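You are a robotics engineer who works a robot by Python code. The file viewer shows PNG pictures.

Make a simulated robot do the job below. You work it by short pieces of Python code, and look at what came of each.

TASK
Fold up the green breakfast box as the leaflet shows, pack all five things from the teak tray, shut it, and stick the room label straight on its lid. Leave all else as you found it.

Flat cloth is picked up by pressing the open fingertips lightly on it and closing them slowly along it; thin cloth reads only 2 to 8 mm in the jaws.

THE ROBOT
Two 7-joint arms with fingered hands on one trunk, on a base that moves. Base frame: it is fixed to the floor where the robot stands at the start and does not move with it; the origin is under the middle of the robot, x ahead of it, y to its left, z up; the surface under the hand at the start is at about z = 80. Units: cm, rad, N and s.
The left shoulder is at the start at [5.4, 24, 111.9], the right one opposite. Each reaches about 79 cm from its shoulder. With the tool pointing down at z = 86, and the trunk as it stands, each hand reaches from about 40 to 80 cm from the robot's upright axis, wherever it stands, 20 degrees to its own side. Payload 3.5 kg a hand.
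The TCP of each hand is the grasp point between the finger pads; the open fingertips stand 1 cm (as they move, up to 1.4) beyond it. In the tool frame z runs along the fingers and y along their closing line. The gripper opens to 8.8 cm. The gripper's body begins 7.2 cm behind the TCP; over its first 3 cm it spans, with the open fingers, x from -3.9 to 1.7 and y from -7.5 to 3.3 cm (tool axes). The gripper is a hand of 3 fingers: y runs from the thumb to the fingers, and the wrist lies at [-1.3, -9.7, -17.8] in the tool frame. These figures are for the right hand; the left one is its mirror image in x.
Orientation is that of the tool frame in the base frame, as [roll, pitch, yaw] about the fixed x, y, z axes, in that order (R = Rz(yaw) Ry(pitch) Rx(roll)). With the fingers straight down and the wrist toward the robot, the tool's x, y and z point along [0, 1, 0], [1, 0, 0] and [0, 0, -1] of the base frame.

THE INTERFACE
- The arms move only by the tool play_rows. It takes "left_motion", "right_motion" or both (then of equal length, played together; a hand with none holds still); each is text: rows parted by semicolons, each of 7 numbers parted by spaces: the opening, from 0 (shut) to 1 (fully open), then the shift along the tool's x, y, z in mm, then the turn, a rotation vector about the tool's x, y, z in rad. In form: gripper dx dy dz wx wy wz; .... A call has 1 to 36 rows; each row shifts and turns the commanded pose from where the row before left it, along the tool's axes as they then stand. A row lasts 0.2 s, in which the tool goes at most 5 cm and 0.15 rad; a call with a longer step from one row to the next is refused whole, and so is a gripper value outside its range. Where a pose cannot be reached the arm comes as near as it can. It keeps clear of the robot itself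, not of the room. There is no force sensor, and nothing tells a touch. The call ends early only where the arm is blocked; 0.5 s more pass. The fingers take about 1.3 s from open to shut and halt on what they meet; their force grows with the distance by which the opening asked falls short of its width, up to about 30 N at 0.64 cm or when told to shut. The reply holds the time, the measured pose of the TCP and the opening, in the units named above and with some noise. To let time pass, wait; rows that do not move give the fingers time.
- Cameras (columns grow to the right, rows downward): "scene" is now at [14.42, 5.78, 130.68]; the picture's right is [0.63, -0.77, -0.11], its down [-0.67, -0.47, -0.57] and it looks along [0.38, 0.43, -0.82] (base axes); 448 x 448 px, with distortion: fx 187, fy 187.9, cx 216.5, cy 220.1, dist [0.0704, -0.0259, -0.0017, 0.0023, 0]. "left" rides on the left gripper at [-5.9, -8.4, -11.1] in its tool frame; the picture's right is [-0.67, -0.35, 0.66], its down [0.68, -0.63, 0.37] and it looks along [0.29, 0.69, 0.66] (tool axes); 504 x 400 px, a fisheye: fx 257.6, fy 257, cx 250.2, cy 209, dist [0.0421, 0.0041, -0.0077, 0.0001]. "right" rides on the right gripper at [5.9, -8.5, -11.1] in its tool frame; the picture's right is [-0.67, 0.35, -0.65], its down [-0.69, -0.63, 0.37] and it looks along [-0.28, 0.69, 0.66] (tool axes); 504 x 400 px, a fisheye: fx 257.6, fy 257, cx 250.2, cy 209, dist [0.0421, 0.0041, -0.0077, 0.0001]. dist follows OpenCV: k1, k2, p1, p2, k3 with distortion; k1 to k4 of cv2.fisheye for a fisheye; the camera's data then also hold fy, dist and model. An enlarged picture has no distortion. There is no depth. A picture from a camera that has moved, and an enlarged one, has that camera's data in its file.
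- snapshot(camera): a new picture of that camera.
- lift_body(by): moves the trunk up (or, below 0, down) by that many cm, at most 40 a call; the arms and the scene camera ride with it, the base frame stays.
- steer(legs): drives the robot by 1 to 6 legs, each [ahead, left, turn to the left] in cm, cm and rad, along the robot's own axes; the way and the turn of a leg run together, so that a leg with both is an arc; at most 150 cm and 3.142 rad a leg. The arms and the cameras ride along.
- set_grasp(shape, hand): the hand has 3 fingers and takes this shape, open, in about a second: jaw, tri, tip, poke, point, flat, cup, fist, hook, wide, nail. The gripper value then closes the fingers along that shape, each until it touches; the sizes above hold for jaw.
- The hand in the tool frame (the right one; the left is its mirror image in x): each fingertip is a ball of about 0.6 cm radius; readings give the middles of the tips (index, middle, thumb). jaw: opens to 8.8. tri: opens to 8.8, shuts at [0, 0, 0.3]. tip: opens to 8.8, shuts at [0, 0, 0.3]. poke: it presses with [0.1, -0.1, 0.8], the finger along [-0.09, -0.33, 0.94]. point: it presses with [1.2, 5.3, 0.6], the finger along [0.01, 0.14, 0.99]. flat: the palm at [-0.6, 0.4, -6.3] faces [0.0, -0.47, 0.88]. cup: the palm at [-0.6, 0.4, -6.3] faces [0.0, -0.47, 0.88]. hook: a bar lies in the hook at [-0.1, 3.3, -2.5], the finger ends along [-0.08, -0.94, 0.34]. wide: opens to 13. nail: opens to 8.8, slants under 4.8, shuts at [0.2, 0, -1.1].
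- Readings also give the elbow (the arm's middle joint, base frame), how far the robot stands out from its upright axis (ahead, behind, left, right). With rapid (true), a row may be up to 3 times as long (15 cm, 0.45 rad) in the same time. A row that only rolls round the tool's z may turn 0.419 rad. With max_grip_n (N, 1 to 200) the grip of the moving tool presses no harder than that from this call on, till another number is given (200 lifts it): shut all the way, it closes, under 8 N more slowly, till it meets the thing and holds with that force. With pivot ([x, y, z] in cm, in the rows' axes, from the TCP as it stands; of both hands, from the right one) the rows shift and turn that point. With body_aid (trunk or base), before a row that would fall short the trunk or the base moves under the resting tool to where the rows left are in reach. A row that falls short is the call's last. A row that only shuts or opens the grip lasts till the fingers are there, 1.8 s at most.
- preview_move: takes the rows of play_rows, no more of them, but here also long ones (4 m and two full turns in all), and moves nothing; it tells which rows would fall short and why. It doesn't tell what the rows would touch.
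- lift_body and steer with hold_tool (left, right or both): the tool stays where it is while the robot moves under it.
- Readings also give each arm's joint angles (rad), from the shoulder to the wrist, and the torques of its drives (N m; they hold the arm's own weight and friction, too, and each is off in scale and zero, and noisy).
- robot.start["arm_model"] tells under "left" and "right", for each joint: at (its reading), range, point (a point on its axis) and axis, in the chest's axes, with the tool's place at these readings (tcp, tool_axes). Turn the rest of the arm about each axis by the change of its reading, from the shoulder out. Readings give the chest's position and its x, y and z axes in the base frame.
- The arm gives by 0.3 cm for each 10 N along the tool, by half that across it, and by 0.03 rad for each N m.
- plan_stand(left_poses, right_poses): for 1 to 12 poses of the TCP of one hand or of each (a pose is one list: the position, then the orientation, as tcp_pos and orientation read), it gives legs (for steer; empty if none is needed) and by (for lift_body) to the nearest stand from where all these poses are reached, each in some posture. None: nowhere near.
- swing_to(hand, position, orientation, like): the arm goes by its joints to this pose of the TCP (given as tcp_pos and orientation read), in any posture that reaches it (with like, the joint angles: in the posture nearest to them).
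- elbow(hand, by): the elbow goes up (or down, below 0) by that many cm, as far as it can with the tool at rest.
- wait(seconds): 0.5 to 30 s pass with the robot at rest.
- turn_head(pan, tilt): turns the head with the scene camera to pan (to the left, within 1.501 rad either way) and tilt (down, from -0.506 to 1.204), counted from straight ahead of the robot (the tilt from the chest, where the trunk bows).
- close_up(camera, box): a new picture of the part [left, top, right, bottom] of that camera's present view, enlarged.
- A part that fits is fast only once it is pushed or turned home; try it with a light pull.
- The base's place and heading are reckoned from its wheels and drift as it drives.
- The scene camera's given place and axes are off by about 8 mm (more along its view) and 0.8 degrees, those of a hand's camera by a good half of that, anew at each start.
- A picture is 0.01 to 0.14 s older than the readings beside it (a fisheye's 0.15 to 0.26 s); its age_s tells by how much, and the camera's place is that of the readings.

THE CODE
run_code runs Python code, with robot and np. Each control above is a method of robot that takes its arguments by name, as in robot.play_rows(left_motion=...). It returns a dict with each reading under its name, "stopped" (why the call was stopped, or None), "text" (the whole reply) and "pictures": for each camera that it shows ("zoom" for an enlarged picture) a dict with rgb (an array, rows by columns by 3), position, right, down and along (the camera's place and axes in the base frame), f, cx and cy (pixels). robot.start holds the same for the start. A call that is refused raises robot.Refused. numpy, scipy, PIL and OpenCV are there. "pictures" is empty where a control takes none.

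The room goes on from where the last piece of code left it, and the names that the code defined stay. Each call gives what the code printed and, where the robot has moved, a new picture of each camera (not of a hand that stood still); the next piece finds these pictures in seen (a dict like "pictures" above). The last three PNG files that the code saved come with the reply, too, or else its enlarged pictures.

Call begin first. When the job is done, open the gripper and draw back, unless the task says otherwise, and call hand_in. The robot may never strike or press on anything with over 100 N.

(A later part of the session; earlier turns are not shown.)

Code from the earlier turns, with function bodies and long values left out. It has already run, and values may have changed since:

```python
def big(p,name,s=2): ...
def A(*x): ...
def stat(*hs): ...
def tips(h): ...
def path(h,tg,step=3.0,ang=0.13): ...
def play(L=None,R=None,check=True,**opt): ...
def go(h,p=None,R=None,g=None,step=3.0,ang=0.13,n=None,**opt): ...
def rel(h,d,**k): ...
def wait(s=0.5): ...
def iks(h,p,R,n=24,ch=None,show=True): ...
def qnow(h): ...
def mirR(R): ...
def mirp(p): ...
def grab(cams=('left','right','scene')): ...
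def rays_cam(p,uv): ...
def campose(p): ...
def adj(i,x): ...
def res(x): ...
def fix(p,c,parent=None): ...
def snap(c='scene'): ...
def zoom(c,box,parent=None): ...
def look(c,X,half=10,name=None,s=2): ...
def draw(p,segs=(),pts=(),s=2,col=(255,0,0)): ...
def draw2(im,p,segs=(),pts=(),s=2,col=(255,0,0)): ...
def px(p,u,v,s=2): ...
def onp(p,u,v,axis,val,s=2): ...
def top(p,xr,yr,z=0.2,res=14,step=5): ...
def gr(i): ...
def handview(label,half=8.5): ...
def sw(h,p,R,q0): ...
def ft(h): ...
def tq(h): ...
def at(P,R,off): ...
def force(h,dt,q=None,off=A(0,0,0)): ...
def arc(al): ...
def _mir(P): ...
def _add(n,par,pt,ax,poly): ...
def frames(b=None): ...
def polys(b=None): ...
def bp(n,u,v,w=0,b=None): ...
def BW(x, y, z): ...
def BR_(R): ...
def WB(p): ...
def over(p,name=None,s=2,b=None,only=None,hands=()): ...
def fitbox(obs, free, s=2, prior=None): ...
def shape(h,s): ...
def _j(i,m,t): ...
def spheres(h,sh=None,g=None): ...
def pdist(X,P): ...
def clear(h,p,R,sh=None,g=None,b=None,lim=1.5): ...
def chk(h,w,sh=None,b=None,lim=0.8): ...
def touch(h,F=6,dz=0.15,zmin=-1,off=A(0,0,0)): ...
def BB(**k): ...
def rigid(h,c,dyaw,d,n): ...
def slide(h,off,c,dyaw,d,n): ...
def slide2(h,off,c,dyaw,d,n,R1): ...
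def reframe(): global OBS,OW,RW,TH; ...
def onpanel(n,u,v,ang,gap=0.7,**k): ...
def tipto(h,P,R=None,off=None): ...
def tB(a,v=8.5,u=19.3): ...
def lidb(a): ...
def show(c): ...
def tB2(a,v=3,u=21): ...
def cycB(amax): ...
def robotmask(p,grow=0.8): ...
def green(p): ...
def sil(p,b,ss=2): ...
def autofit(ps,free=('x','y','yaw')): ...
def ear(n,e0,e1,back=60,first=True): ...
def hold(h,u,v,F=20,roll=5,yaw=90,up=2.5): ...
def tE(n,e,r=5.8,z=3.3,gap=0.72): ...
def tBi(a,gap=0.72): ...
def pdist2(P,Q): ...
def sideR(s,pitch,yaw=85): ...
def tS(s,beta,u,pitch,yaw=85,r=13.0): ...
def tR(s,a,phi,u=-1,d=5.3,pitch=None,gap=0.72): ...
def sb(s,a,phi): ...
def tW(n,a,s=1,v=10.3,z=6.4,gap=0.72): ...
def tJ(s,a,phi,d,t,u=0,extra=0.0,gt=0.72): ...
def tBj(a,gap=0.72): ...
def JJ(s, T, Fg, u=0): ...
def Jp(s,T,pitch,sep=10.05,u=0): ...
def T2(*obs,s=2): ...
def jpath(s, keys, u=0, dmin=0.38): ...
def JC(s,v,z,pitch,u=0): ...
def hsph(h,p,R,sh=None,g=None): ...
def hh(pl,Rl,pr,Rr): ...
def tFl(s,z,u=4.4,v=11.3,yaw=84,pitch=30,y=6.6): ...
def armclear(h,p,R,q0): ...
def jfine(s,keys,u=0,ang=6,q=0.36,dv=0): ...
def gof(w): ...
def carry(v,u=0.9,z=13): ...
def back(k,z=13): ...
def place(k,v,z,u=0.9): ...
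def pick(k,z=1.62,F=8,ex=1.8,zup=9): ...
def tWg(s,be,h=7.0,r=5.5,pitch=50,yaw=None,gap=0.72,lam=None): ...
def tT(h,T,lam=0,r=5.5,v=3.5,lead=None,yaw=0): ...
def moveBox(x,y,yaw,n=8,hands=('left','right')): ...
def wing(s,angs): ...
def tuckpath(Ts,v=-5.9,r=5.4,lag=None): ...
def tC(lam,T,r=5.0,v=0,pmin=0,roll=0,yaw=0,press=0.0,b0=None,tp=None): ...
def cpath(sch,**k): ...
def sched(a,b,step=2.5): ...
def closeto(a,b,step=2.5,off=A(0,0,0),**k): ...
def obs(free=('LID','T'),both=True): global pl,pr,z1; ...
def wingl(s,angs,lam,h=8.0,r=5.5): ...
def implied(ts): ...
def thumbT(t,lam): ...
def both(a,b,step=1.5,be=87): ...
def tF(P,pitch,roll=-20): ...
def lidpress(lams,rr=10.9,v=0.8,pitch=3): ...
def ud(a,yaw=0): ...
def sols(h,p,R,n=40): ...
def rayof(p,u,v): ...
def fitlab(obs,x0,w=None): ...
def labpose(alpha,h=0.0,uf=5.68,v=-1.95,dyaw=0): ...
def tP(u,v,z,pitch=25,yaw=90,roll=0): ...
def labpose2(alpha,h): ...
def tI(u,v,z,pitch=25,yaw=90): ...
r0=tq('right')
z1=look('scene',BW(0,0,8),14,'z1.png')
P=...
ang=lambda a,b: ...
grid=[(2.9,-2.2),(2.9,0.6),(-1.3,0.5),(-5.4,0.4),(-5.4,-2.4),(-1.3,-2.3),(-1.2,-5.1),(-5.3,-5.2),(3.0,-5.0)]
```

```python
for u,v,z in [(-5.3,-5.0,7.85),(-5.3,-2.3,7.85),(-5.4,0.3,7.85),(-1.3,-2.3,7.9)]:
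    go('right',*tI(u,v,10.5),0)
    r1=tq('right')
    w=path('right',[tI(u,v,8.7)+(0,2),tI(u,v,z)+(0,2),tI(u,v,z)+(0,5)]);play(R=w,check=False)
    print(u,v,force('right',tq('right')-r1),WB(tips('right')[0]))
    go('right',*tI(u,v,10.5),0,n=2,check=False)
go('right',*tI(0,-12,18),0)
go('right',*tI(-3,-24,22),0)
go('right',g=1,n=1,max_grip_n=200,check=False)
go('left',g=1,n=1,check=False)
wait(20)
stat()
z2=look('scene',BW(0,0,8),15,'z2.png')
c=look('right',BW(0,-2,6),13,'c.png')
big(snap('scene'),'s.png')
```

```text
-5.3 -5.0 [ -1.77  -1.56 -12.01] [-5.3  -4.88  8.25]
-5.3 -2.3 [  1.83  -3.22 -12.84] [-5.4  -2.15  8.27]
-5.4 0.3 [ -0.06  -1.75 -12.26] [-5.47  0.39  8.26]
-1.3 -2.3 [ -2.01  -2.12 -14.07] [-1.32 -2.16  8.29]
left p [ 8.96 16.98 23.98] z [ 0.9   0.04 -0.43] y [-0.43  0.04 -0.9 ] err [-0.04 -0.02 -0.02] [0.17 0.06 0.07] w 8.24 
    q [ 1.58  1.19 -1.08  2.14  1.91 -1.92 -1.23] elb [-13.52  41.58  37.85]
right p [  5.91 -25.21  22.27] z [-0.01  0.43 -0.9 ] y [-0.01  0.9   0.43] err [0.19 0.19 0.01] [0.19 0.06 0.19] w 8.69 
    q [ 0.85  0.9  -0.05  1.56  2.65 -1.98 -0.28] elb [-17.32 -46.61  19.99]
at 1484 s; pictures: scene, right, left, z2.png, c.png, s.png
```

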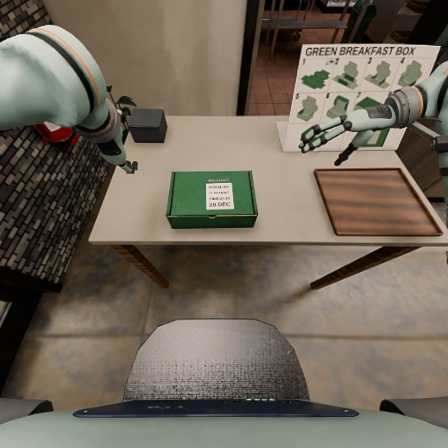

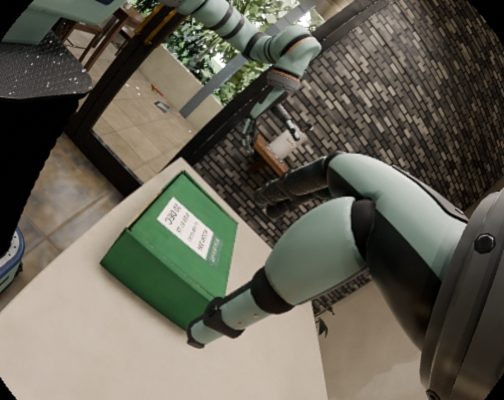

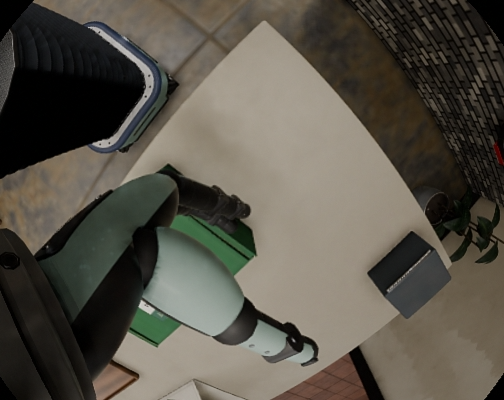

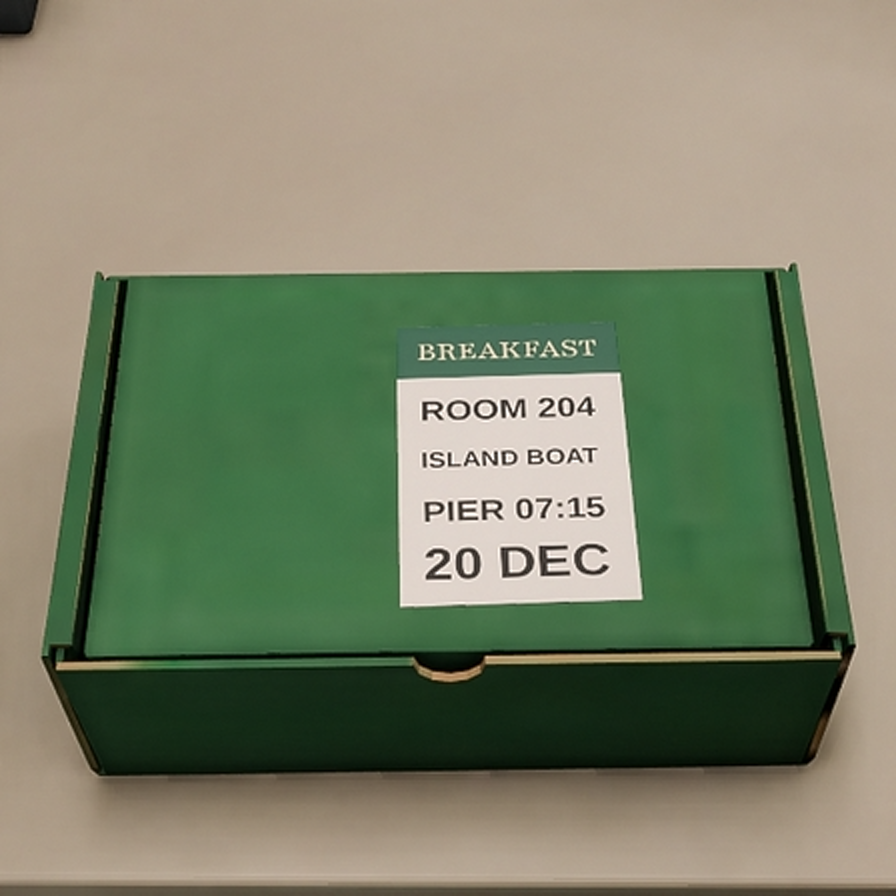

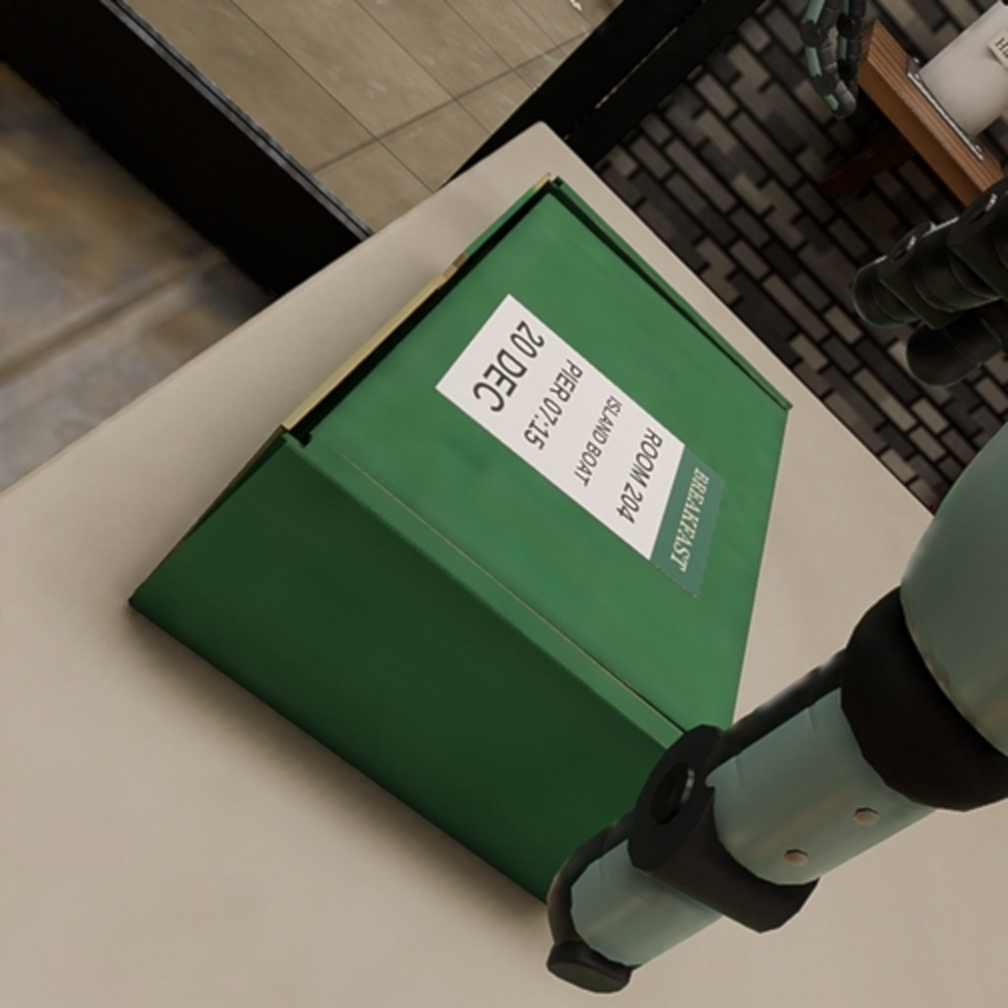

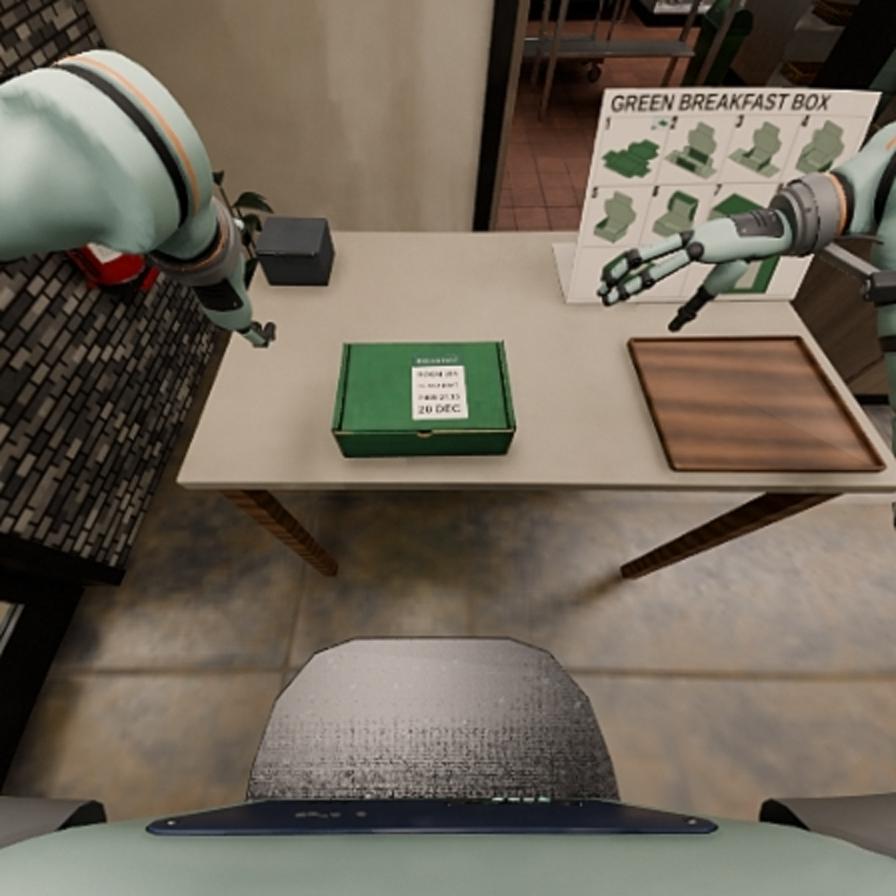

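```python
rel('right',(-1,-2,7),n=3)
rel('left',(0,2,6),n=3)
wait(2)
stat()
z2=look('scene',BW(0,0,8),16,'z2.png')
```

```text
left p [ 8.98 18.94 30.1 ] z [ 0.9   0.03 -0.43] y [-0.43  0.04 -0.9 ] err [-0.02 -0.06  0.1 ] [0.12 0.06 0.02] w 8.24 
    q [ 1.7   1.27 -1.04  2.08  2.09 -1.98 -1.3 ] elb [-14.92  42.34  40.74]
right p [  4.79 -27.32  29.45] z [-0.01  0.42 -0.91] y [-0.01  0.91  0.42] err [0.06 0.08 0.19] [0.13 0.06 0.19] w 8.69 
    q [ 0.96  1.04 -0.07  1.53  2.82 -2.02 -0.19] elb [-17.16 -48.32  24.81]
at 1488 s; pictures: scene, right, left, z2.png
```

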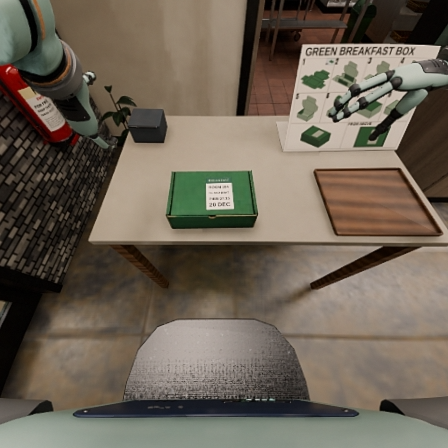

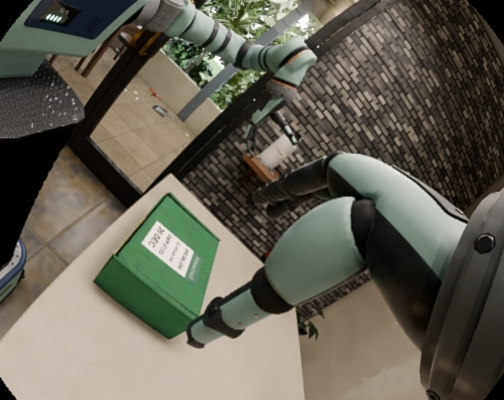

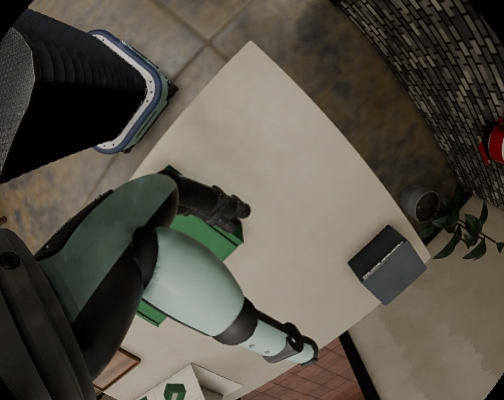

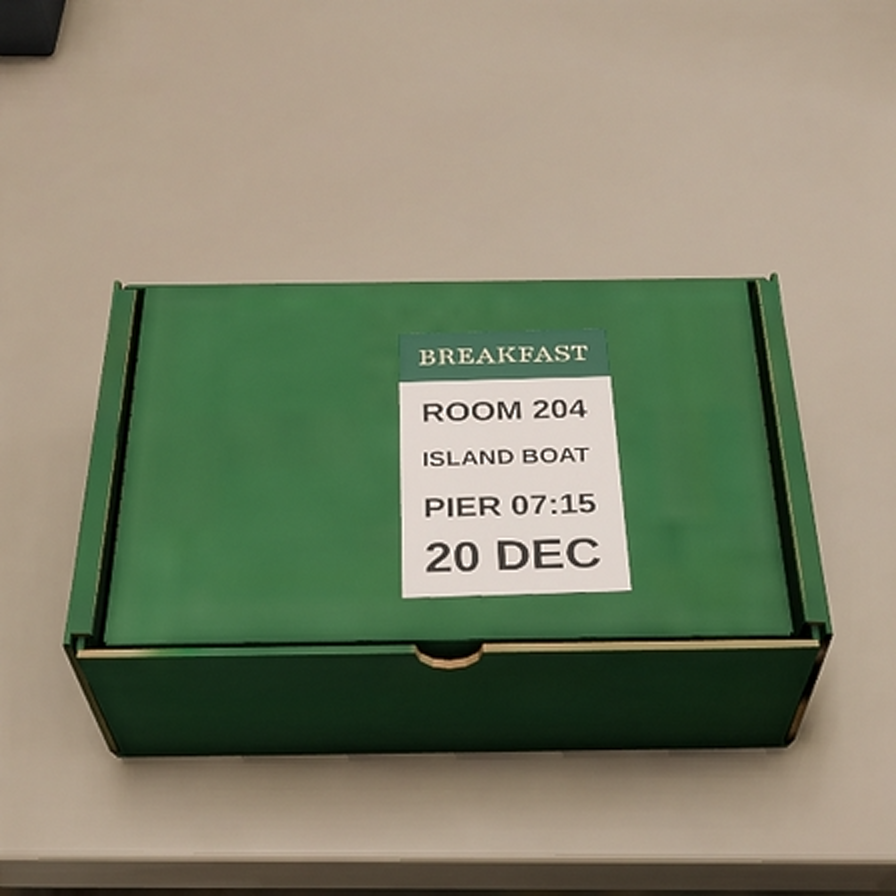

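Request:
hand_in()

```text
Handed in.
```

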